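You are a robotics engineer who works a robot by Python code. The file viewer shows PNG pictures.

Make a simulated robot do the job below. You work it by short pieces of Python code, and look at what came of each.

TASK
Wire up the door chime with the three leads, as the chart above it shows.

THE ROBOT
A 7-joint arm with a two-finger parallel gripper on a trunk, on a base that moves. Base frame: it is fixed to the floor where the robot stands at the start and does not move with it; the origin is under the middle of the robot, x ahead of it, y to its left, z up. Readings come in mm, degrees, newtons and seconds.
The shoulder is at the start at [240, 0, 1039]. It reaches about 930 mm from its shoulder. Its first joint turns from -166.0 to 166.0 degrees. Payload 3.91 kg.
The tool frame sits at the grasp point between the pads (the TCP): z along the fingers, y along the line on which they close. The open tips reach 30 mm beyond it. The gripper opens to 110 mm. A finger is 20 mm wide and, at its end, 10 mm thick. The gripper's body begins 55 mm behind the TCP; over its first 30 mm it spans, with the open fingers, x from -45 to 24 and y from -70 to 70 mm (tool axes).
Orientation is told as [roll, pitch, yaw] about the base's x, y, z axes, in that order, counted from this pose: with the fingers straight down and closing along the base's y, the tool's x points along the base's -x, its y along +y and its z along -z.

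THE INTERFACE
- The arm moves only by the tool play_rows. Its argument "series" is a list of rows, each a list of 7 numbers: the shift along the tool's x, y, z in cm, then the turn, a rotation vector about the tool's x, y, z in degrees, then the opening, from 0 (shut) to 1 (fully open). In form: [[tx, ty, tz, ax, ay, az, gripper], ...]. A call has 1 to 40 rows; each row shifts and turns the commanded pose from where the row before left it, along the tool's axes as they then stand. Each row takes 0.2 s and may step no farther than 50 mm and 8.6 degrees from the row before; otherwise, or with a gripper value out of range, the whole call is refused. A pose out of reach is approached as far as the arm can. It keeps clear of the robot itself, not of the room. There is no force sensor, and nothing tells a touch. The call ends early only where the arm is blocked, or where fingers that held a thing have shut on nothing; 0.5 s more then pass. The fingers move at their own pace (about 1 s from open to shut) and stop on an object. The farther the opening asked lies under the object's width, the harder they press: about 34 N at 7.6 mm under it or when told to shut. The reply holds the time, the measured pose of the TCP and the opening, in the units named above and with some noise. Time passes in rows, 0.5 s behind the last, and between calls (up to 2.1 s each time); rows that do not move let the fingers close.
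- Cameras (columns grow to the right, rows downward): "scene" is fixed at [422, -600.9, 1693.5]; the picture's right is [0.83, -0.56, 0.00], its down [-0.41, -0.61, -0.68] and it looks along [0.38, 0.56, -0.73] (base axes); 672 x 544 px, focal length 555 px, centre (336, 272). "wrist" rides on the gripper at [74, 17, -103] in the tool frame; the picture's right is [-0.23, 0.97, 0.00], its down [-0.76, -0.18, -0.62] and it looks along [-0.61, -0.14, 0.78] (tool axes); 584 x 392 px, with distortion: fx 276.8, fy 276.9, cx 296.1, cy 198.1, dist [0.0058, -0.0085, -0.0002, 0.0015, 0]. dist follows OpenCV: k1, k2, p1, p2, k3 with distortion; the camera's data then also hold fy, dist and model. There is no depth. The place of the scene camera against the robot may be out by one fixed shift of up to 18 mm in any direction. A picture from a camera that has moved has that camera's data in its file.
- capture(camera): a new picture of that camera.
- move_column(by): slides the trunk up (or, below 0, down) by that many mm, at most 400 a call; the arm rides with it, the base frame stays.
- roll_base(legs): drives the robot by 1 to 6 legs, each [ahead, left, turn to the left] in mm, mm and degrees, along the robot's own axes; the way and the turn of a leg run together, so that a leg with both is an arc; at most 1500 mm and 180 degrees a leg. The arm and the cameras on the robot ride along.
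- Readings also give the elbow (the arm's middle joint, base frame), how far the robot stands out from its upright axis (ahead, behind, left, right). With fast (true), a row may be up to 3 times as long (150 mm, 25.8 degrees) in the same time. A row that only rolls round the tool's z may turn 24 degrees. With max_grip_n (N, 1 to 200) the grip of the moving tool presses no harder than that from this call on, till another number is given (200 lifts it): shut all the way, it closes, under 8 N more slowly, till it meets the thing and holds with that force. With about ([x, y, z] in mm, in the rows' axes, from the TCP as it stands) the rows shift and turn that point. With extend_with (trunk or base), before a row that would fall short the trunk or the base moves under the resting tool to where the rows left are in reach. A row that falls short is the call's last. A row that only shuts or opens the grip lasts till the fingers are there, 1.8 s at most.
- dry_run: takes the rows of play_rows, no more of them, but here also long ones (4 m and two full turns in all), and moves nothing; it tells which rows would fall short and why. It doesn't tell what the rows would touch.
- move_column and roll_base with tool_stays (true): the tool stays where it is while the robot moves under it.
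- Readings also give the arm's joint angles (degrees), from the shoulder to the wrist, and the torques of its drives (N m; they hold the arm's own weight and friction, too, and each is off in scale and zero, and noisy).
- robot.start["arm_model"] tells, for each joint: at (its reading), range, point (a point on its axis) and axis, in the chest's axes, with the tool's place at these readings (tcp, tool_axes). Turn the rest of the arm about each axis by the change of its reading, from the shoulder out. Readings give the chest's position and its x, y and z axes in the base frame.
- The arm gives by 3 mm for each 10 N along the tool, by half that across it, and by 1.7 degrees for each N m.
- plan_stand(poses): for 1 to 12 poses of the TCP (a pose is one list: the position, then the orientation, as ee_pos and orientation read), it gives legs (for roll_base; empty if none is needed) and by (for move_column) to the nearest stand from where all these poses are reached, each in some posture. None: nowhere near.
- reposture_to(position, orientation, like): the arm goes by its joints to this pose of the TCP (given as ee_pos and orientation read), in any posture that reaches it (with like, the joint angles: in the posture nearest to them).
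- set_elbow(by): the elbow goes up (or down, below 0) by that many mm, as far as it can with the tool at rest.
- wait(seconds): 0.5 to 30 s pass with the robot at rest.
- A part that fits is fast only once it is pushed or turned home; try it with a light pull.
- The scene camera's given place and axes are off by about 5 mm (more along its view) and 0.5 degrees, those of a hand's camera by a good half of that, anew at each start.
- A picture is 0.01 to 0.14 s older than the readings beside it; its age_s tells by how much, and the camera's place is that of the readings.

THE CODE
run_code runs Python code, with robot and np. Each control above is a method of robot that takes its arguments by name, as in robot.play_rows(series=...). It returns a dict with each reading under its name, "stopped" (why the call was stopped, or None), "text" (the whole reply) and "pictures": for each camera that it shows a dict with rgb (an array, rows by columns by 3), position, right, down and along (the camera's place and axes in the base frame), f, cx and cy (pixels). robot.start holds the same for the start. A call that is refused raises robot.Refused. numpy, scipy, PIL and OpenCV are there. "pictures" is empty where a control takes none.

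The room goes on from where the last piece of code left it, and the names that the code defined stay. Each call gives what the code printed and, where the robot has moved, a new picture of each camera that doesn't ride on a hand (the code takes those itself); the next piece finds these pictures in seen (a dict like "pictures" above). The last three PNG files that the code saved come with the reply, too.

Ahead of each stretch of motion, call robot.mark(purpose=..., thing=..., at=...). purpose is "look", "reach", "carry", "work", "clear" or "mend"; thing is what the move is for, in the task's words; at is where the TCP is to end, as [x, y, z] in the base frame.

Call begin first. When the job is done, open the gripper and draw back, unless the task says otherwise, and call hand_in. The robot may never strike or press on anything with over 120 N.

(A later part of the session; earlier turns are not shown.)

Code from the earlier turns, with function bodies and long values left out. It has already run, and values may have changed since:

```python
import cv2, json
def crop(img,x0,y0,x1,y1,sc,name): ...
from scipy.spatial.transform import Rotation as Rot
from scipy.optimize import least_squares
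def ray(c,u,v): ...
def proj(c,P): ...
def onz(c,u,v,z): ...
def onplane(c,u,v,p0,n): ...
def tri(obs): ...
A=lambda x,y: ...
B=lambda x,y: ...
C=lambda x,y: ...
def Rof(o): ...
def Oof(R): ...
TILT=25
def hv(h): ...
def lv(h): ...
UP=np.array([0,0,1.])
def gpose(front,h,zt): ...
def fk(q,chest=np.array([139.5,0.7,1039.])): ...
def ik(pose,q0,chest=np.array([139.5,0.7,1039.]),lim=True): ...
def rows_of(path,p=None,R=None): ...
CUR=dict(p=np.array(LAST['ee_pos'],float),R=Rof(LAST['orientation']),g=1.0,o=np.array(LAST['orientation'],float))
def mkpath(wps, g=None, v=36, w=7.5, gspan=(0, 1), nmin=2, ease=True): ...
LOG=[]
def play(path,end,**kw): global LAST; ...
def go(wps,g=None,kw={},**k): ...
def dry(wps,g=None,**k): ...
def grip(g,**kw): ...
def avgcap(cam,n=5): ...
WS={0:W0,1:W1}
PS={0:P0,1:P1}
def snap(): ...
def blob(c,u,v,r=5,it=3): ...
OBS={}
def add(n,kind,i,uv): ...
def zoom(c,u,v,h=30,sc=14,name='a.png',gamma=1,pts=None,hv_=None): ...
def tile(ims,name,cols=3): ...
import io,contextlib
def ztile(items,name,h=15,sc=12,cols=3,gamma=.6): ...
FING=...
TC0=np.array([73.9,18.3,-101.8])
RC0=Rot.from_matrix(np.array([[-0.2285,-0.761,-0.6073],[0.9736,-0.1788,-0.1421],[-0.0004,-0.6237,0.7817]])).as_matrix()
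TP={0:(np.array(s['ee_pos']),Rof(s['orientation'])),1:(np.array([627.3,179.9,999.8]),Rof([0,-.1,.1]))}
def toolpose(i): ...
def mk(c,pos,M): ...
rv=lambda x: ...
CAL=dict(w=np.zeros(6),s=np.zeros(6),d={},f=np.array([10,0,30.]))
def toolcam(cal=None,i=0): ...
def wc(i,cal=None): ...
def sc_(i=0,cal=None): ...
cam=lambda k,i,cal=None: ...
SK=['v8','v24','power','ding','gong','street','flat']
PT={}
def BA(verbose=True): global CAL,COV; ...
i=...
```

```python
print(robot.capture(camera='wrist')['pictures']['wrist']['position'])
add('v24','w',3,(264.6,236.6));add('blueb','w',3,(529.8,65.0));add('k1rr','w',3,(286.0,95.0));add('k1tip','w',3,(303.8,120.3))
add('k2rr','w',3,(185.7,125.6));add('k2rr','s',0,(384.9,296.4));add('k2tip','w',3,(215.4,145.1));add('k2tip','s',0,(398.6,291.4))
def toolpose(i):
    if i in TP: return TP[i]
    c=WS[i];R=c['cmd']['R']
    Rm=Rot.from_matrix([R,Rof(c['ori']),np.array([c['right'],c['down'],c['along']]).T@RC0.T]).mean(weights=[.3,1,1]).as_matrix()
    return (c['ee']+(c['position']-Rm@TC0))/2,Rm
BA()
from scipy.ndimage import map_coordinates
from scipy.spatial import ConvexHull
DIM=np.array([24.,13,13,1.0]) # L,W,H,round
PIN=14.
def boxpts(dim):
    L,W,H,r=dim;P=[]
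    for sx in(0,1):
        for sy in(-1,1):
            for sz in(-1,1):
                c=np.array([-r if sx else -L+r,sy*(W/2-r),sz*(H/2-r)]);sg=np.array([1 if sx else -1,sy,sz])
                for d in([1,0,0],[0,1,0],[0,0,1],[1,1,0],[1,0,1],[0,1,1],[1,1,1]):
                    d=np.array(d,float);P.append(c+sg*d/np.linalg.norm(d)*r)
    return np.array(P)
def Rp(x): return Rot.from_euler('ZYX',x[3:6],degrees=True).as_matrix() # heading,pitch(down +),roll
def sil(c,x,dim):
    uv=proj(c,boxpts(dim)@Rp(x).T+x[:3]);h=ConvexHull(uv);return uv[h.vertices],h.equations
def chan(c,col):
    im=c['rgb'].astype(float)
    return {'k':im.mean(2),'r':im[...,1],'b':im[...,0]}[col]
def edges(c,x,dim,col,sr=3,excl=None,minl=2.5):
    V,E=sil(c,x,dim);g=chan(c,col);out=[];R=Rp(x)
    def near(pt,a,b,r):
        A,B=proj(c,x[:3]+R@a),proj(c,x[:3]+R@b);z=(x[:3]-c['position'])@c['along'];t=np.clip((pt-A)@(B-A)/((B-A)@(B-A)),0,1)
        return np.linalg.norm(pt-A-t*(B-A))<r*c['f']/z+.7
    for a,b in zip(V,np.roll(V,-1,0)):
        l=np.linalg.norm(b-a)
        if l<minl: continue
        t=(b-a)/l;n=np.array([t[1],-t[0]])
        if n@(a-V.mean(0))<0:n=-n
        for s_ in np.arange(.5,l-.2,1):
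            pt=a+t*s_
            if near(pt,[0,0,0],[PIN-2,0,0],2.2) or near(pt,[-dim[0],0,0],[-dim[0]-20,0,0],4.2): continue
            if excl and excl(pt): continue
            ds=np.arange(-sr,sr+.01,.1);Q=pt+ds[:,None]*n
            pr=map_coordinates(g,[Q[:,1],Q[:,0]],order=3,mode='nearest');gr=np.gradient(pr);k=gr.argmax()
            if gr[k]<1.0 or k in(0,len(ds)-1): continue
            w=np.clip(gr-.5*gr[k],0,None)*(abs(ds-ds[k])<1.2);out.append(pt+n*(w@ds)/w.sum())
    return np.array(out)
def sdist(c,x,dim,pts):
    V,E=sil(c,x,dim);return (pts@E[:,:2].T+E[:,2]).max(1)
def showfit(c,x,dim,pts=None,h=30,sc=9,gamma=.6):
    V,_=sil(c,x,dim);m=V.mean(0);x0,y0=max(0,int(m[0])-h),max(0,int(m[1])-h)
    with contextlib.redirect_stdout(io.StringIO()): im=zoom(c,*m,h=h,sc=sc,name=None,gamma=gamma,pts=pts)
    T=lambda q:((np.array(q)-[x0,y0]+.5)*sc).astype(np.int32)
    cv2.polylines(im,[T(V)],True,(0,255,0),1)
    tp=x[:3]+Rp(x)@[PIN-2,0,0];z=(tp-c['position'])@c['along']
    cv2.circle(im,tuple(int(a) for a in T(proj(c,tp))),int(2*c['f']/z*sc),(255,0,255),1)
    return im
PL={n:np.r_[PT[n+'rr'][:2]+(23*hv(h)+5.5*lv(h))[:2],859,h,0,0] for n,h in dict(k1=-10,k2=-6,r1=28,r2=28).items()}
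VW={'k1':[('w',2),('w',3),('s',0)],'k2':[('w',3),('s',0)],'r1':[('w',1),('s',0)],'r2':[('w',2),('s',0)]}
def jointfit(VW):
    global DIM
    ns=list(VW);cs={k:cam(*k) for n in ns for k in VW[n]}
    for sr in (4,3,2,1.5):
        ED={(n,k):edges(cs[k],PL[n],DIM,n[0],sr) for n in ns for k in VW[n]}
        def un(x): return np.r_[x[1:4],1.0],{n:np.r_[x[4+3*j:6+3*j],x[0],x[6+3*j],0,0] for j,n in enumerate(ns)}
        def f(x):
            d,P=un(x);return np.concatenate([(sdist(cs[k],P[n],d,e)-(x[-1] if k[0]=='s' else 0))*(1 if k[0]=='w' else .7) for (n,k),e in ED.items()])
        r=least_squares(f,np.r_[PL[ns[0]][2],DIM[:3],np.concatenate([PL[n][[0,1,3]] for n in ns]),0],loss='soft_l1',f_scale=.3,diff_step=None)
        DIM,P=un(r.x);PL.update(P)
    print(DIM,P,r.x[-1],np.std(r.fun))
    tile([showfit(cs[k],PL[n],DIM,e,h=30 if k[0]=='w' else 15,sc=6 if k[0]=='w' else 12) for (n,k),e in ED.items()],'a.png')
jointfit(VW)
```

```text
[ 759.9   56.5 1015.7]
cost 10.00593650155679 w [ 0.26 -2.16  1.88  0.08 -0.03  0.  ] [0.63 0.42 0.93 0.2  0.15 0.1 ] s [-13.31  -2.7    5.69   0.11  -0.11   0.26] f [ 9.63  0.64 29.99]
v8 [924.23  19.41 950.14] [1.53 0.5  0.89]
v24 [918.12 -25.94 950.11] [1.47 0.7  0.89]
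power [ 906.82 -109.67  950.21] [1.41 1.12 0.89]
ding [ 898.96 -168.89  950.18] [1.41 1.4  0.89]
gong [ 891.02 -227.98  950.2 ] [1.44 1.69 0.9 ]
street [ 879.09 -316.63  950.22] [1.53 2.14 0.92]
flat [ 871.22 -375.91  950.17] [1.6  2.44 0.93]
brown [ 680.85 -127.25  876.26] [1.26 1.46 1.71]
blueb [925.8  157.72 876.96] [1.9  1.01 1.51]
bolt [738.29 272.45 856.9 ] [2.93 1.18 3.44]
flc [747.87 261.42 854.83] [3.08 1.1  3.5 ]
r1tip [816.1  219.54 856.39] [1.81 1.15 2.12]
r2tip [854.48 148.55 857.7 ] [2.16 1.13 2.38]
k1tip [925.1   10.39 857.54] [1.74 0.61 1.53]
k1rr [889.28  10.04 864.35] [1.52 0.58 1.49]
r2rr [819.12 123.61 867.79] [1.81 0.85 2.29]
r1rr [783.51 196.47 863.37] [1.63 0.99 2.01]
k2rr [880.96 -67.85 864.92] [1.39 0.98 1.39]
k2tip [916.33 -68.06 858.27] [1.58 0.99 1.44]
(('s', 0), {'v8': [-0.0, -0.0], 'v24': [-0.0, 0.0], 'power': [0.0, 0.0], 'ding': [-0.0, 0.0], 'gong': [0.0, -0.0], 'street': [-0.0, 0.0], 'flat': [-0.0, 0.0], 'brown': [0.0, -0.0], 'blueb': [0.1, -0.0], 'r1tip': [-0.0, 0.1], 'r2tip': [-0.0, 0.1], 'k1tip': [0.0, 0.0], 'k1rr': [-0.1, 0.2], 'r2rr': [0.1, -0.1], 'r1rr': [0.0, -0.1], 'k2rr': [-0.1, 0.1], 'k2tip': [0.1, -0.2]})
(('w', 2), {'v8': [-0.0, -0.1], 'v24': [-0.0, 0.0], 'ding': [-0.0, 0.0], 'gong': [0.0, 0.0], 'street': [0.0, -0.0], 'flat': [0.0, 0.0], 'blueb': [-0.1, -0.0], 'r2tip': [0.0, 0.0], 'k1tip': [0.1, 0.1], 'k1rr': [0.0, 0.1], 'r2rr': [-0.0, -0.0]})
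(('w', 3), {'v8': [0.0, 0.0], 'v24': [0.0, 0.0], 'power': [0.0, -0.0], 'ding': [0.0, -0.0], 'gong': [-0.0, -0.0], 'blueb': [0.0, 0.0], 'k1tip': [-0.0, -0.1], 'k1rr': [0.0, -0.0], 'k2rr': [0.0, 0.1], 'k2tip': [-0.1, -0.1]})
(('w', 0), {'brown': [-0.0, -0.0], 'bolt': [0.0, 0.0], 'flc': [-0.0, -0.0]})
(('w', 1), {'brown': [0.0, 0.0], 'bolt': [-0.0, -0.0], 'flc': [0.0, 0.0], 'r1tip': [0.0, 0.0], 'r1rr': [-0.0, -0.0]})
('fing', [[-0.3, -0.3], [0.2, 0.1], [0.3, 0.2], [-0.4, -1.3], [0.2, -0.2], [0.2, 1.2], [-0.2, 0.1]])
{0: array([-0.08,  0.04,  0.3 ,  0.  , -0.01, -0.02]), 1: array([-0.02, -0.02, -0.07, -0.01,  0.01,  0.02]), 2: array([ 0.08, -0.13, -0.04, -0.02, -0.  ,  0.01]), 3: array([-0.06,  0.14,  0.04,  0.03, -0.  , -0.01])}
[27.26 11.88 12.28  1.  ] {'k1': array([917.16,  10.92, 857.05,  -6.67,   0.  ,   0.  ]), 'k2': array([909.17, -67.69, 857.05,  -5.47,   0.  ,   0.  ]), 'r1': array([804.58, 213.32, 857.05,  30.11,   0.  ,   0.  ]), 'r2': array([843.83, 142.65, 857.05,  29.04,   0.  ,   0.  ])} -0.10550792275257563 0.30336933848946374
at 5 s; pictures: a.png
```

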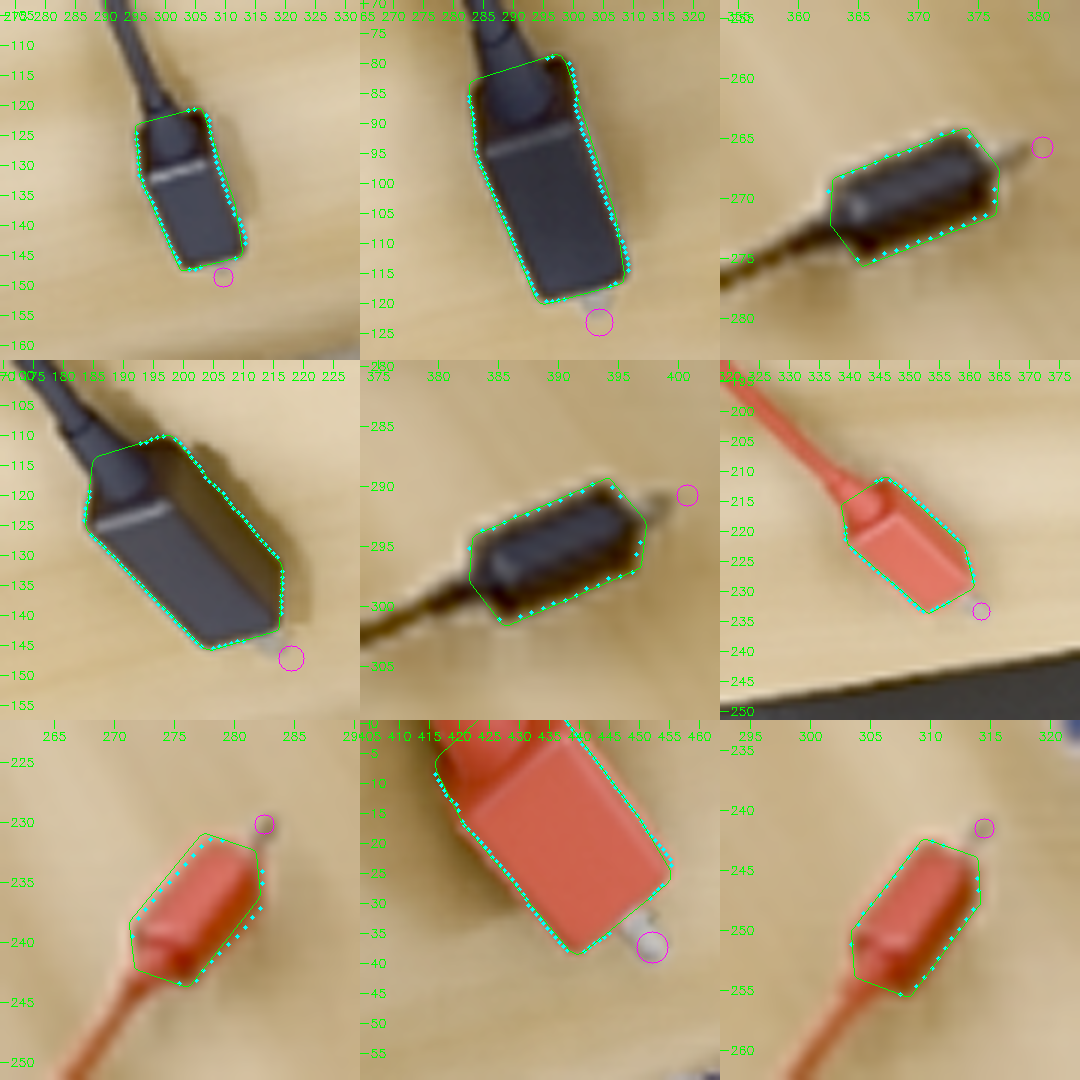

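```python
def gp(x,dz=0,back=26.7): return list(np.array(x[:3])-back*hv(x[3])+UP*(26.9+dz))+[0,-TILT,x[3]]
def sync(i=None):
    i=max(WS) if i is None else i
    p,R=toolpose(i); CUR['p']=p+CAL['d'].get(i,np.zeros(6))[:3]
print(gp(PL['k1'],7))
old=CUR['p'].copy(); sync(); print(CUR['p']-old)
go([gp(PL['k1'],7)],g=0.29,v=25)
i=snap()
PIN=10
tile([showfit(wc(i),PL['k1'],DIM,h=35,sc=8),showfit(wc(i),PL['k2'],DIM,h=35,sc=8)],'a.png',2)
crop(PS[i]['rgb'],290,170,450,320,6,'b.png')
```

```text
[np.float64(890.6425740287925), np.float64(14.022779892923905), np.float64(890.9503707240528), 0, -25, np.float64(-6.665455214181191)]
[-0.89 -1.67 -0.81]
t 6.8 stop None ee [890.4, 13.2, 891.7] [0.2, -24.9, -6.9] err [-0.24 -0.82  0.75] w 32.4 
  q [37.6, 100.2, -92.6, 102.2, -104.5, 77.5, -105.6] tau [0.15, 14.58, 9.36, -1.84, -0.49, -0.18, -0.06] elbow [616.2, -281.4, 1099.7] chest z 1039.3
snap 4 [784.   45.5 952.8]
at 7 s; pictures: scene, w.png, a.png, b.png
```

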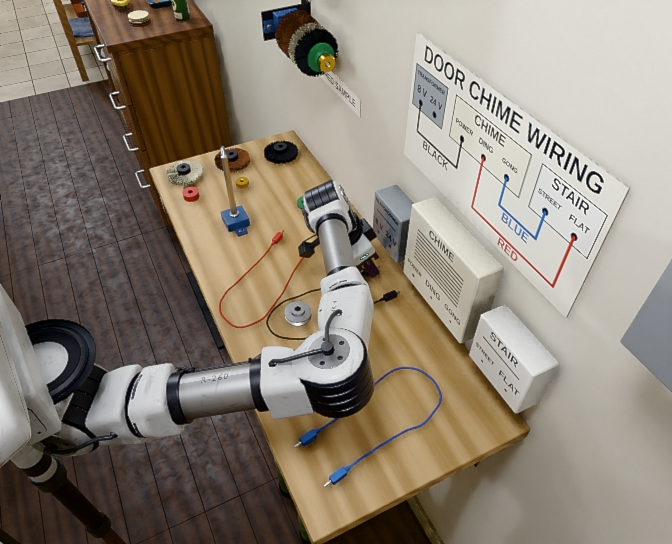

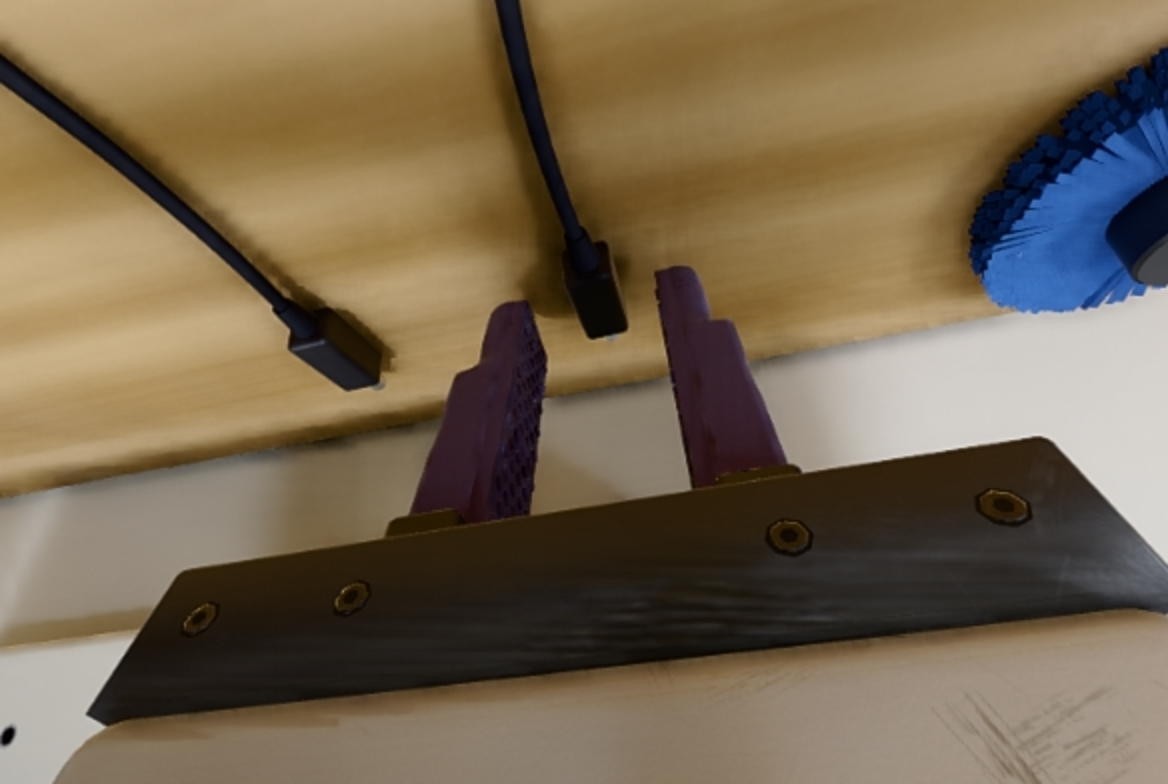

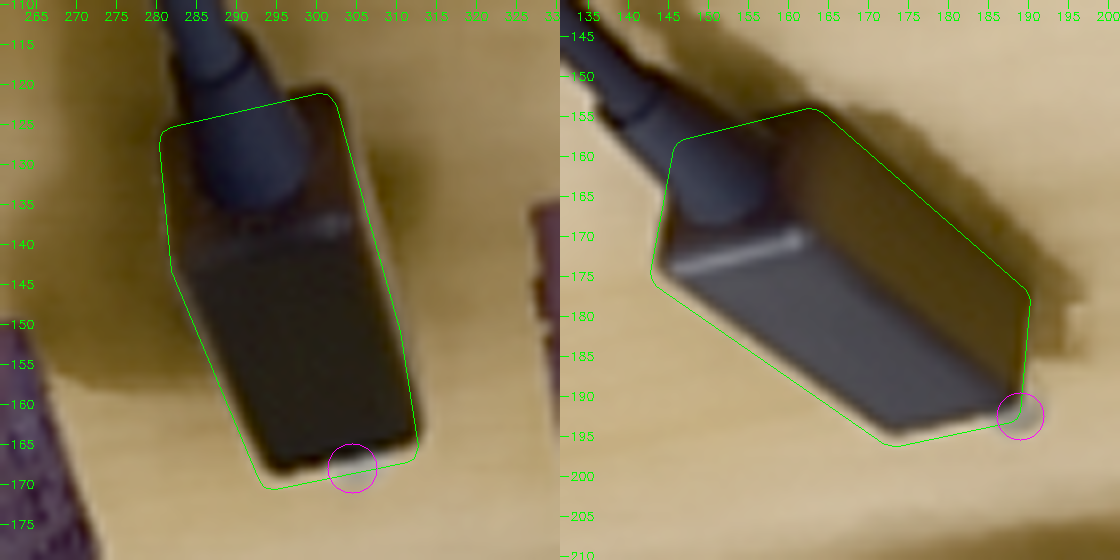

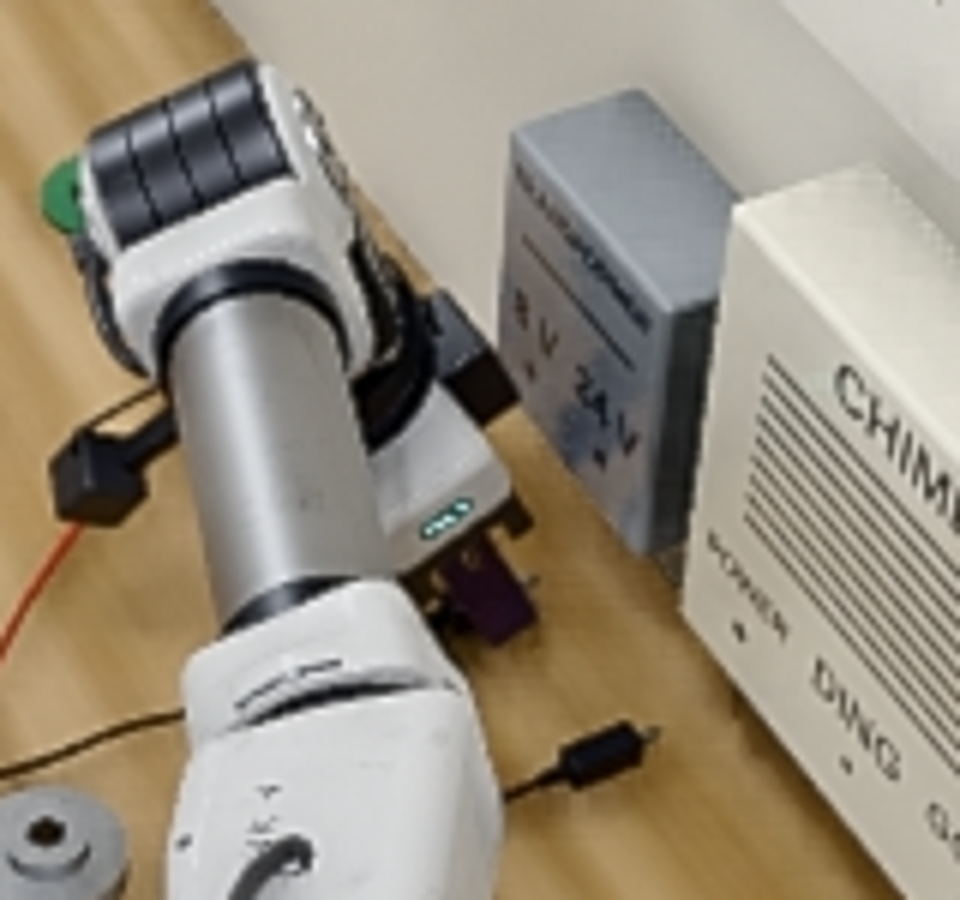

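```python
def sct(i):
    p,R=toolpose(i);c=sc_(i);M=np.array([c['right'],c['down'],c['along']]).T
    return mk(c,R.T@(c['position']-p),R.T@M)
for y in(-30,-20,-10,0): print(y,onplane(sct(4),290+520/6-.5,170+397/6-.5,[0,y,0],[0,1,0]),onplane(sct(4),290+492/6-.5,170+347/6-.5,[0,y,0],[0,1,0]))
ztile([(PS[i],*proj(sct(i),[-45,-15,-90])) for i in(1,2,3,4)],'b.png',h=28,sc=9,cols=2)
add('k1rr','w',4,(283.6,141.8));add('k2rr','w',4,(145.7,174.3));add('k1tip','w',4,(304.8,166.8));add('k2tip','w',4,(189,191.9));add('ding','w',4,blob(WS[4],3.7,367.3,r=6))
print(proj(wc(4),PT['ding']),OBS['ding'])
del OBS['ding'][('w',4)];del OBS['k1rr'][('w',4)]
BA(False)
VW={'k1':[('w',2),('w',3),('w',4),('s',0)],'k2':[('w',3),('w',4),('s',0)]}
jointfit(VW)
```

```text
-30 [-42.47 -30.   -82.57] [ -43.1   -30.   -110.87]
-20 [-43.56 -20.   -69.67] [-44.2  -20.   -98.42]
-10 [-44.65 -10.   -56.78] [-45.3  -10.   -85.97]
0 [-45.74   0.   -43.89] [-46.4    0.   -73.52]
[  2.55 369.39] {('s', 0): (430.61036944112163, 297.0026317900231), ('w', 2): (153.33669840032852, 254.91008416474867), ('w', 3): (86.69367180603984, 269.18055452093074), ('w', 4): (3.3952447517557696, 367.6061834028275)}
cost 12.094929602670959 w [-0.13 -2.19  1.67  0.25 -0.05 -0.03] [0.58 0.4  0.92 0.18 0.14 0.09] s [-13.68  -5.19   8.17   0.08  -0.15   0.27] f [ 9.62  0.63 30.  ]
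v8 [925.03  19.28 949.36] [1.39 0.46 0.82]
v24 [918.9  -26.26 949.33] [1.33 0.64 0.82]
power [ 907.56 -110.31  949.43] [1.28 1.03 0.82]
ding [ 899.68 -169.74  949.39] [1.29 1.27 0.82]
gong [ 891.72 -229.05  949.41] [1.32 1.54 0.83]
street [ 879.79 -318.03  949.43] [1.42 1.95 0.85]
flat [ 871.9  -377.53  949.38] [1.5  2.22 0.86]
[27.19 11.71 12.44  1.  ] {'k1': array([917.29,  10.9 , 856.32,  -6.66,   0.  ,   0.  ]), 'k2': array([909.36, -67.88, 856.32,  -5.42,   0.  ,   0.  ])} -0.1035360284342047 0.349079874657319
at 7 s; pictures: b.png, a.png
```

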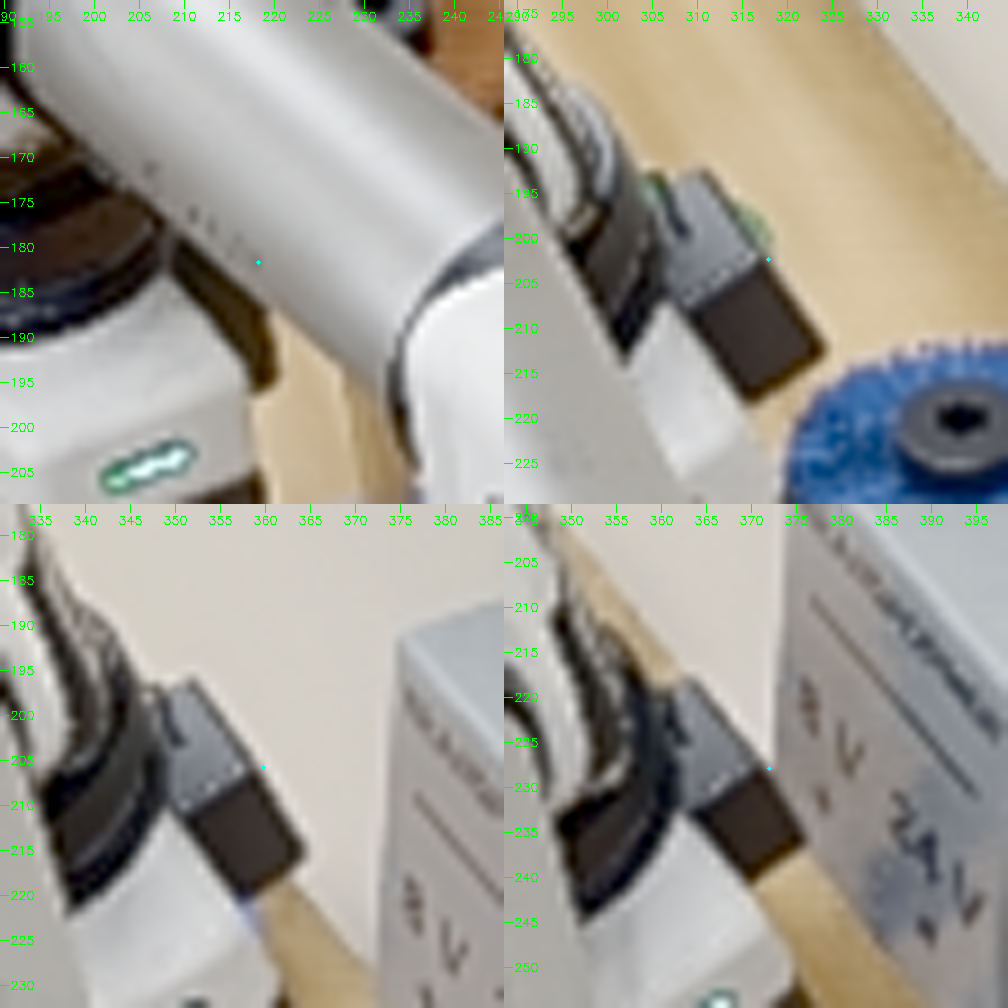

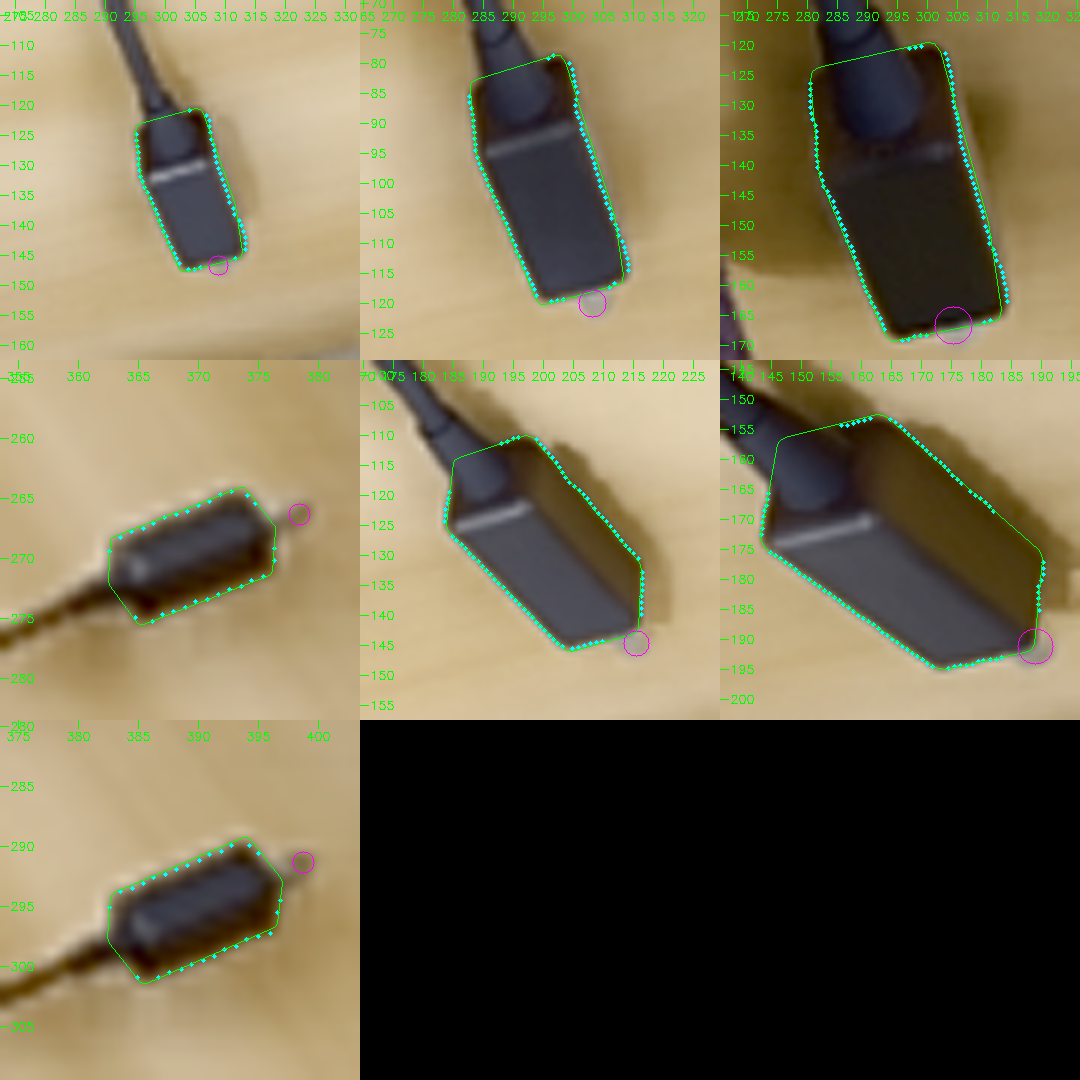

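```python
sync()
path,end=mkpath([gp(PL['k1'],0.2)],g=0.2,v=12)
path+= [(path[-1][0],path[-1][1],0.0)]
play(path,end)
i=snap()
tile([showfit(wc(i),PL['k1'],DIM,h=40,sc=12)],'a.png',1)
```

```text
t 8.1 stop None ee [892.6, 16.1, 883.6] [0.3, -24.8, -6.9] err [1.83 2.11 0.18] w 11.8 
  q [37.3, 99.6, -93.4, 102.1, -105.2, 77.0, -105.3] tau [-0.12, 15.28, 9.3, -1.71, -0.48, -0.05, 0.01] elbow [619.1, -282.9, 1094.9] chest z 1039.3
snap 5 [785.2  46.6 945.4]
at 8 s; pictures: scene, w.png, a.png
```

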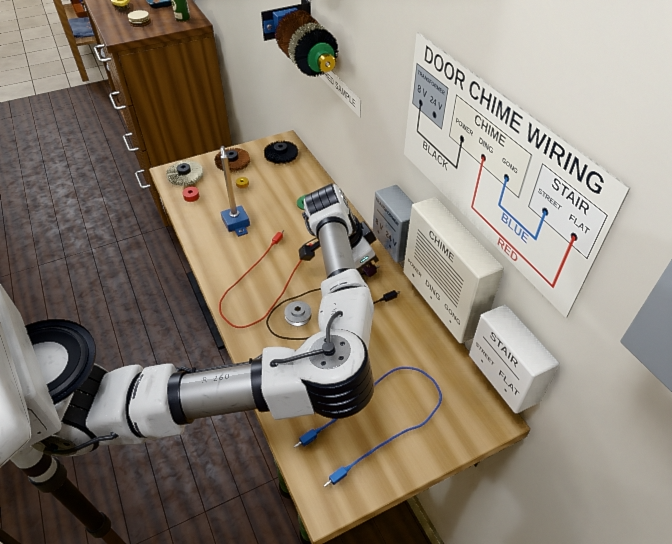

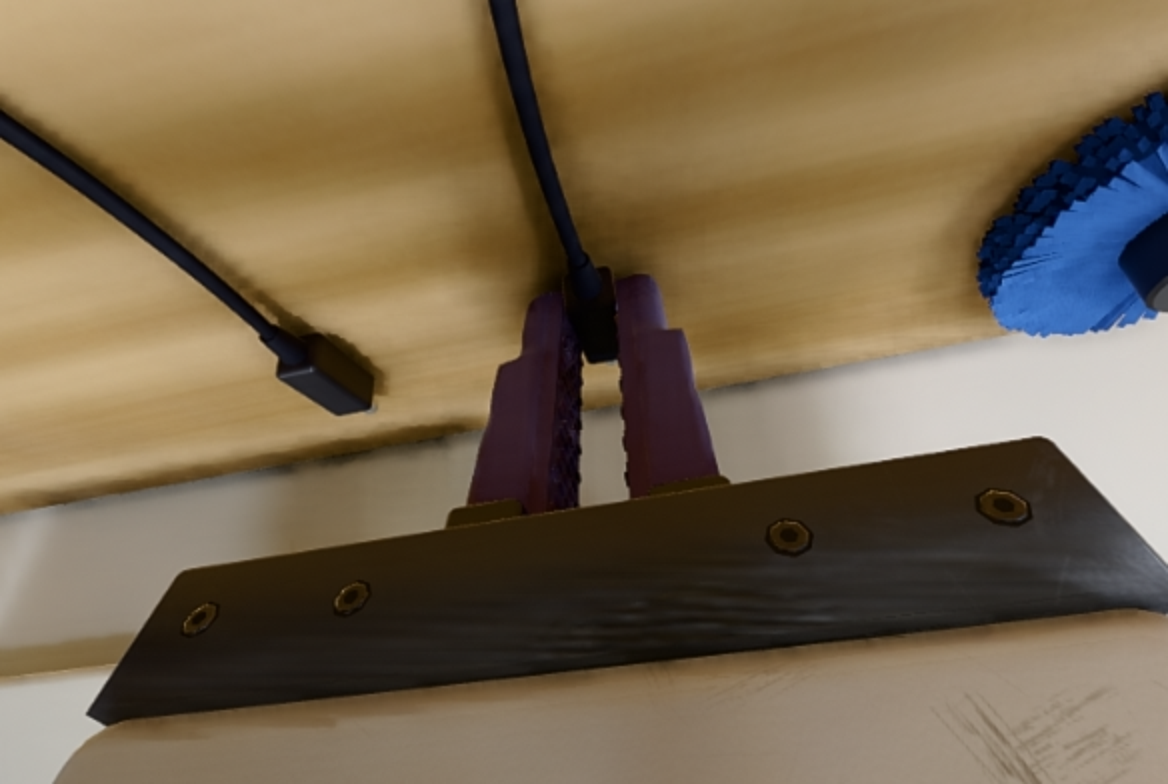

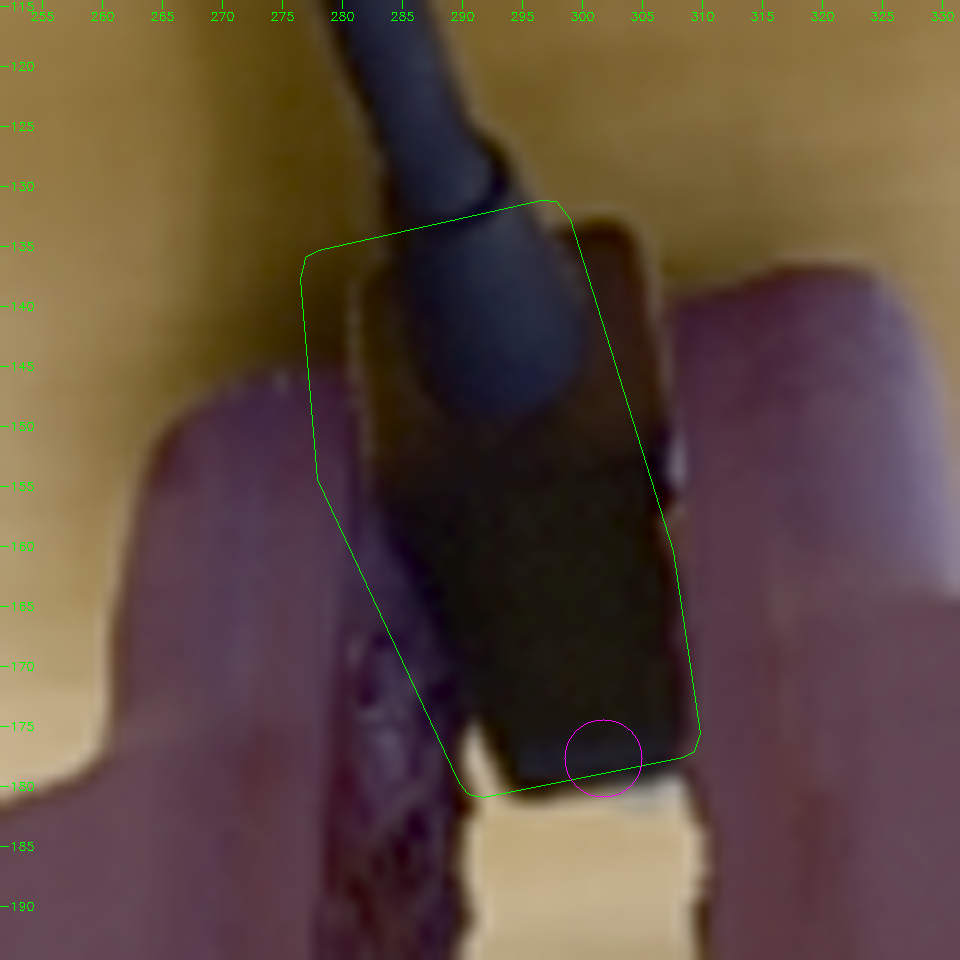

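```python
def fitplug(cs,x0,col,free=(0,1,3),excl=None,srs=(4,3,2,1.5),dim=None,prior=None):
    x=np.array(x0,float);free=list(free);dim=DIM if dim is None else dim
    for sr in srs:
        ED=[edges(c,x,dim,col,sr,excl) for c in cs]
        def f(y):
            z=x.copy();z[free]=y;rs=[sdist(c,z,dim,e)/.3 for c,e in zip(cs,ED)]
            if prior is not None: rs.append((y-np.array(x0)[free])/prior*3)
            return np.concatenate(rs)
        r=least_squares(f,x[free],loss='soft_l1');x[free]=r.x
    return x,ED,np.std(r.fun)*.3
DIM=np.array([27.2,12.2,12.3,1.2])
for i in(3,4,5):
    x,ED,e=fitplug([wc(i)],PL['k2'],'k',free=(1,2));print(i,x,e,toolpose(i)[0],Oof(toolpose(i)[1]))
for i in(2,3,4):
    x,ED,e=fitplug([wc(i)],PL['k1'],'k',free=(0,1,3));print(i,x,e)
ex=lambda pt:not((pt[1]<143 and pt[0]>297) or (pt[1]>176 and pt[0]<306) or (pt[1]<144 and pt[0]<284))
x0=PL['k1']+[1,1.8,0,0,0,0]
x,ED,e=fitplug([wc(5)],x0,'k',excl=ex,srs=(2,2,1.5));print(x,e)
def totool(i,x):
    p,R=toolpose(i);d=CAL['d'].get(i,np.zeros(6));p=p+d[:3];R=rv(d[3:])@R
    return R.T@(x[:3]-p),R.T@Rp(x)
H_p,H_R=totool(5,x);print(H_p,H_R)
tile([showfit(wc(5),x,DIM,ED[0],h=35,sc=12)],'a.png',1)
```

```text
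3 [909.36 -67.93 856.19  -5.42   0.     0.  ] 0.10832909863444251 [865.17  19.19 954.15] [ -0.01 -24.81 -10.01]
4 [909.36 -67.8  856.43  -5.42   0.     0.  ] 0.12893116625680204 [890.69  13.85 891.61] [  0.18 -24.89  -6.86]
5 [909.36 -66.23 857.54  -5.42   0.     0.  ] 0.13180023787591053 [892.37  15.93 883.79] [  0.24 -24.83  -6.84]
2 [917.3   10.92 856.32  -6.73   0.     0.  ] 0.3883579951126456
3 [917.22  10.87 856.32  -6.92   0.     0.  ] 0.4639093057213459
4 [917.39  10.88 856.32  -7.08   0.     0.  ] 0.5302877793286088
[919.33  12.47 856.32  -7.49   0.     0.  ] 0.31259242063167975
[-13.13  -0.38  36.34] [[-0.91 -0.01 -0.42]
 [-0.01  1.    0.  ]
 [ 0.42  0.01 -0.91]]
at 8 s; pictures: a.png
```

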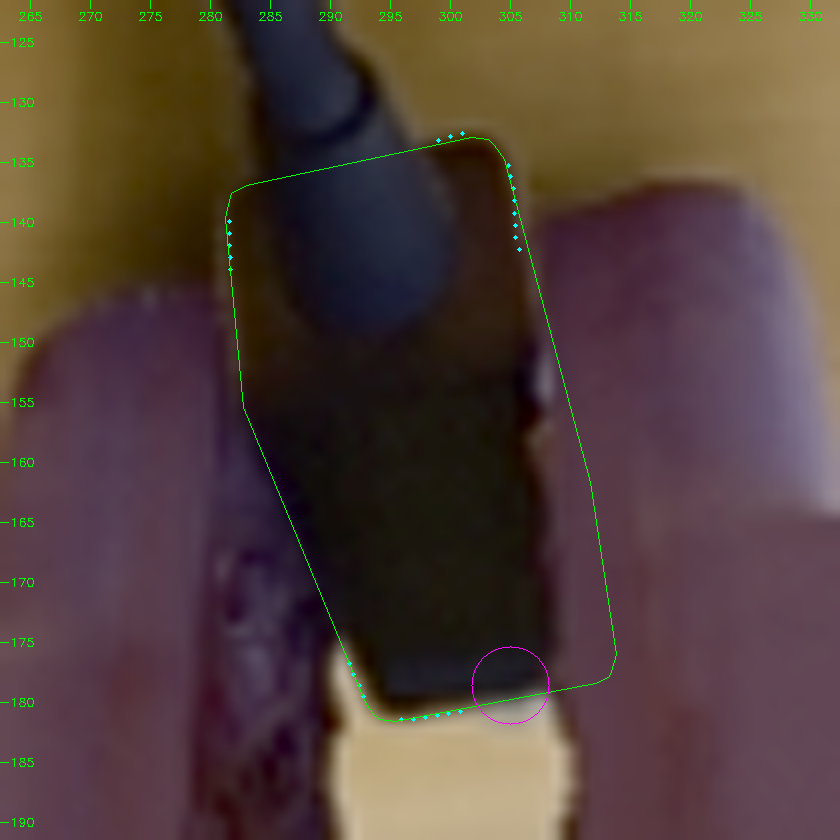

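```python
for i in(0,3,4,5):
    x,ED,e=fitplug([sc_(i)],PL['k2'],'k',free=(0,1),srs=(2,1.5));print('scene',i,x,e)
# true commanded poses (sum of rows)
d3=np.array([-0.89,-1.67,-0.81]); p4=toolpose(4)[0]+CAL['d'][4][:3]; d4=p4-WS[4]['cmd']['p']; print(d4)
WS[4]['cmd']['p']=WS[4]['cmd']['p']-d3; WS[5]['cmd']['p']=WS[5]['cmd']['p']-d3-d4; CUR['p']=WS[5]['cmd']['p'].copy()
for i in(2,3,4,5): print(i,WS[i]['cmd']['p'],toolpose(i)[0]-WS[i]['cmd']['p'],Oof(toolpose(i)[1])-WS[i]['cmd']['o'])
def addplug(n,k,i,excl=None,free=(0,1),tag=''):
    c=cam(k,i);x,ED,e=fitplug([c],PL[n],n[0],free=free,excl=excl,srs=(4,3,2,1.5) if k=='w' else (2,1.5))
    add('t_'+n+tag,k,i,proj(c,x[:3]-Rp(x)[:,0]*DIM[0]/2))
for n,l in {'k1':[('w',2),('w',3),('w',4),('s',0)],'k2':[('w',3),('w',4),('w',5),('s',0)],'r1':[('w',1),('s',0)],'r2':[('w',2),('s',0)]}.items():
    for k in l: addplug(n,*k)
readpose=toolpose
def cmdpose(i):
    if i in TP: return TP[i]
    return WS[i]['cmd']['p'],WS[i]['cmd']['R']
for f_ in(readpose,cmdpose):
    toolpose=f_;BA(False);print(PT['t_k1'],PT['t_k2'],CAL['d'])
```

```text
scene 0 [908.93 -68.24 856.32  -5.42   0.     0.  ] 0.09640450586877547
scene 3 [908.92 -68.23 856.32  -5.42   0.     0.  ] 0.0948516074692642
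scene 4 [908.93 -68.22 856.32  -5.42   0.     0.  ] 0.09278960232641757
scene 5 [908.91 -68.22 856.32  -5.42   0.     0.  ] 0.0916628537720028
[ 0.12 -0.22  1.02]
2 [790.  38. 985.] [-0.42 -0.45  0.23] [0.   0.   0.01]
3 [866.  21. 955.] [-0.83 -1.81 -0.85] [-0.01  0.19 -0.01]
4 [891.53  15.69 891.76] [-0.85 -1.84 -0.15] [ 0.18  0.11 -0.2 ]
5 [891.54  15.88 883.21] [0.83 0.05 0.58] [ 0.24  0.17 -0.18]
cost 15.628920085970506 w [ 0.22 -2.33  1.76  0.13  0.03 -0.  ] [0.54 0.38 0.91 0.15 0.13 0.09] s [-14.15  -5.44   6.28   0.18  -0.12   0.2 ] f [ 9.63  0.65 29.99]
v8 [925.26  19.43 949.62] [1.26 0.43 0.76]
v24 [919.11 -26.14 949.6 ] [1.22 0.58 0.75]
power [ 907.76 -110.18  949.69] [1.2  0.92 0.76]
ding [ 899.89 -169.59  949.65] [1.22 1.13 0.76]
gong [ 891.95 -228.86  949.66] [1.26 1.38 0.77]
street [ 880.05 -317.76  949.67] [1.37 1.74 0.79]
flat [ 872.19 -377.2   949.61] [1.44 1.98 0.8 ]
[904.15  12.69 856.5 ] [896.17 -66.44 856.52] {0: array([-0.17,  0.04,  0.34,  0.  , -0.01, -0.03]), 1: array([-0.04, -0.03, -0.09, -0.01,  0.02,  0.02]), 2: array([ 0.  , -0.02, -0.05, -0.02,  0.01,  0.02]), 3: array([ 0.15,  0.3 , -0.13,  0.03, -0.01, -0.01]), 4: array([ 0.36,  0.05,  0.48, -0.01, -0.01,  0.01]), 5: array([-0.64, -0.33, -0.18,  0.  ,  0.01, -0.02])}
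cost 21.438819122758204 w [ 0.15 -2.63  1.65  0.19  0.13 -0.07] [0.54 0.41 0.91 0.16 0.14 0.09] s [-13.67  -2.97   5.38   0.16  -0.08   0.05] f [ 9.66  0.64 29.97]
v8 [925.29  20.68 949.77] [1.28 0.48 0.77]
v24 [919.25 -24.81 949.75] [1.24 0.62 0.77]
power [ 908.09 -108.71  949.88] [1.22 0.95 0.77]
ding [ 900.36 -168.01  949.84] [1.25 1.17 0.77]
gong [ 892.56 -227.17  949.86] [1.3  1.41 0.79]
street [ 880.92 -315.93  949.84] [1.42 1.78 0.81]
flat [ 873.22 -375.3   949.77] [1.5  2.02 0.82]
[904.55  13.82 856.52] [896.55 -65.17 856.88] {0: array([-0.08, -0.05,  0.47, -0.01, -0.01, -0.02]), 1: array([ 0.07,  0.02, -0.05, -0.  , -0.  ,  0.04]), 2: array([ 0.07,  0.36,  0.19, -0.02, -0.01,  0.04]), 3: array([-0.38, -0.39, -1.08,  0.03,  0.03, -0.02]), 4: array([-0.17, -0.55,  0.32,  0.  , -0.  , -0.02]), 5: array([ 0.59,  0.59,  0.01,  0.  , -0.01,  0.02])}
at 8 s; pictures: none, as the robot has not moved
```

```python
def toolpose(i):
    if i in TP: return TP[i]
    a,b=readpose_(i),cmdpose(i);return .55*a[0]+.45*b[0],Rot.from_matrix([a[1],b[1]]).mean(weights=[.8,.2]).as_matrix()
def readpose_(i):
    c=WS[i];Rm=Rot.from_matrix([Rof(c['ori']),np.array([c['right'],c['down'],c['along']]).T@RC0.T]).mean().as_matrix()
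    return (c['ee']+(c['position']-Rm@TC0))/2,Rm
import inspect
def BA(verbose=False):
    global CAL,NRM,HW
    names=[n for n,o in OBS.items() if len(o)>1]; ids=sorted({i for n in names for k,i in OBS[n] if k=='w'})
    X0=np.array([PT[n] if n in PT else tri([(cam(*k),*uv) for k,uv in OBS[n].items()])[0] for n in names])
    for i in ids:
        if i not in TP: TP[i]=toolpose(i)
    def un(x): return dict(w=x[:6],s=x[6:12],f=x[12:15],d={i:x[15+6*j:21+6*j] for j,i in enumerate(ids)}),x[15+6*len(ids):].reshape(-1,3)
    cs={}
    for j,n in enumerate(names):
        for k,uv in OBS[n].items(): cs.setdefault(k,[]).append((n,j,uv))
    cs={k:([a[0] for a in l],np.array([a[1] for a in l]),np.array([a[2] for a in l]),np.array([.2 if (a[0] in SK or a[0].startswith('t_')) else .45 for a in l])[:,None]) for k,l in cs.items()}
    sk=[j for j,n in enumerate(names) if n in SK]
    def f(x,lab=None):
        cal,X=un(x);res=[x[:3]/3,x[3:6]/.3,x[6:9]/12,x[9:12]/.5,(cal['f']-[10,0,30])/.4]
        for i in ids: res+=[cal['d'][i][:3]/(1.5 if i==0 else .8 if i==1 else .55),cal['d'][i][3:]/(.15 if i<2 else .08)]
        for k,(ns,js,uv,sg) in cs.items():
            e=np.atleast_2d(proj(cam(*k,cal),X[js]))-uv;res.append((e/sg).ravel())
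            if lab is not None: lab.append((k,{a:ee.round(1).tolist() for a,ee in zip(ns,e) if verbose or abs(ee).max()>.35}))
        tc=toolcam(cal);fx=cal['f']
        e=proj(tc,np.array([[a*fx[0],b*(w/2+fx[1]),fx[2]] for a,b,w,_ in FING]))-np.array([q[3] for q in FING]);res.append(e.ravel()/.6)
        S=X[sk]; res.append((S[:,2]-S[:,2].mean())/.1); res.append((S[:,0]-np.polyval(np.polyfit(S[:,1],S[:,0],1),S[:,1]))/.15)
        return np.concatenate(res)
    x0=np.r_[CAL['w'],CAL['s'],CAL['f'],np.concatenate([CAL['d'].get(i,np.zeros(6)) for i in ids]),X0.ravel()]
    r=least_squares(f,x0,loss='soft_l1',f_scale=1.5,max_nfev=25);CAL,X=un(r.x)
    PT.update(zip(names,X));S=X[sk];HW=-np.degrees(np.arctan(np.polyfit(S[:,1],S[:,0],1)[0]));NRM=hv(HW)
    print('cost',round(r.cost,1),'w',CAL['w'],'s',CAL['s'],'HW',round(HW,2),'face',(S@NRM).mean().round(2),'z',S[:,2].mean().round(2),'d_last',CAL['d'][ids[-1]])
    lab=[];f(r.x,lab);print([l for l in lab if l[1]])
BA()
ZP=(PT['t_k1'][2]+PT['t_k2'][2])/2;print(ZP)
x0=PL['k1'].copy();x0[2]=ZP;x0[:2]+=[1,1]
x,ED,e=fitplug([wc(5)],x0,'k',excl=ex,srs=(2.5,2,1.5));print(x,e,PT['t_k1']+hv(-6.7)*13.6)
H_p,H_R=totool(5,x);print(H_p,H_R)
def ipose(sock,gap,dy=0,dz=0):
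    # pose of TCP with the plug's front face `gap` mm before the socket's face
    o=[0,-TILT,HW];R=Rof(o)
    return list(PT[sock]-gap*NRM+dy*lv(HW)+dz*UP-R@H_p)+o
tgt=ipose('v8',10+8);print(np.array(tgt))
robot.mark(purpose='carry',thing='black lead plug to the 8 V socket',at=[float(v) for v in ipose('v8',0)[:3]])
mid=np.array(tgt);mid[:3]=CUR['p']-NRM*19+UP*35+lv(HW)*3
mid2=np.array(tgt);mid2[:3]+=-NRM*7-UP*14
go([mid,mid2,tgt],v=25)
i=snap()
def held(i):
    p,R=toolpose(i);d=CAL['d'].get(i,np.zeros(6));p=p+d[:3];R=rv(d[3:])@R
    return np.r_[p+R@H_p,Rot.from_matrix(R@H_R).as_euler('ZYX',degrees=True)]
tile([showfit(wc(i),held(i),DIM,proj(wc(i),PT['v8']),h=45,sc=10)],'a.png',1)
tile([showfit(sc_(i),held(i),DIM,proj(sc_(i),PT['v8']),h=30,sc=14)],'b.png',1)
```

```text
cost 10.6 w [ 0.14 -2.44  1.86  0.14  0.06 -0.04] s [-13.36  -4.5    5.16   0.19  -0.14   0.12] HW -7.54 face 914.41 z 949.7 d_last [-0.04 -0.01 -0.03  0.    0.   -0.  ]
[(('s', 0), {'k2rr': [-0.1, 0.4]})]
856.6887136251705
[917.97  12.71 856.69  -7.26   0.     0.  ] 0.3117452452204416 [917.63  11.69 856.68]
[-12.53  -0.21  35.33] [[-0.91 -0.01 -0.42]
 [-0.01  1.    0.  ]
 [ 0.42  0.01 -0.91]]
[881.18  26.09 976.42   0.   -25.    -7.54]
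t 10.0 stop None ee [880.7, 25.6, 976.9] [0.3, -24.8, -7.8] err [-0.48 -0.49  0.48] w 11.8 
  q [36.9, 105.9, -84.9, 100.8, -97.2, 84.3, -106.6] tau [-0.39, 14.61, 8.94, -2.56, -0.6, -0.21, 0.01] elbow [611.4, -275.5, 1142.3] chest z 1040.5
snap 6 [ 773.2   57.7 1039. ]
at 10 s; pictures: scene, w.png, a.png, b.png
```

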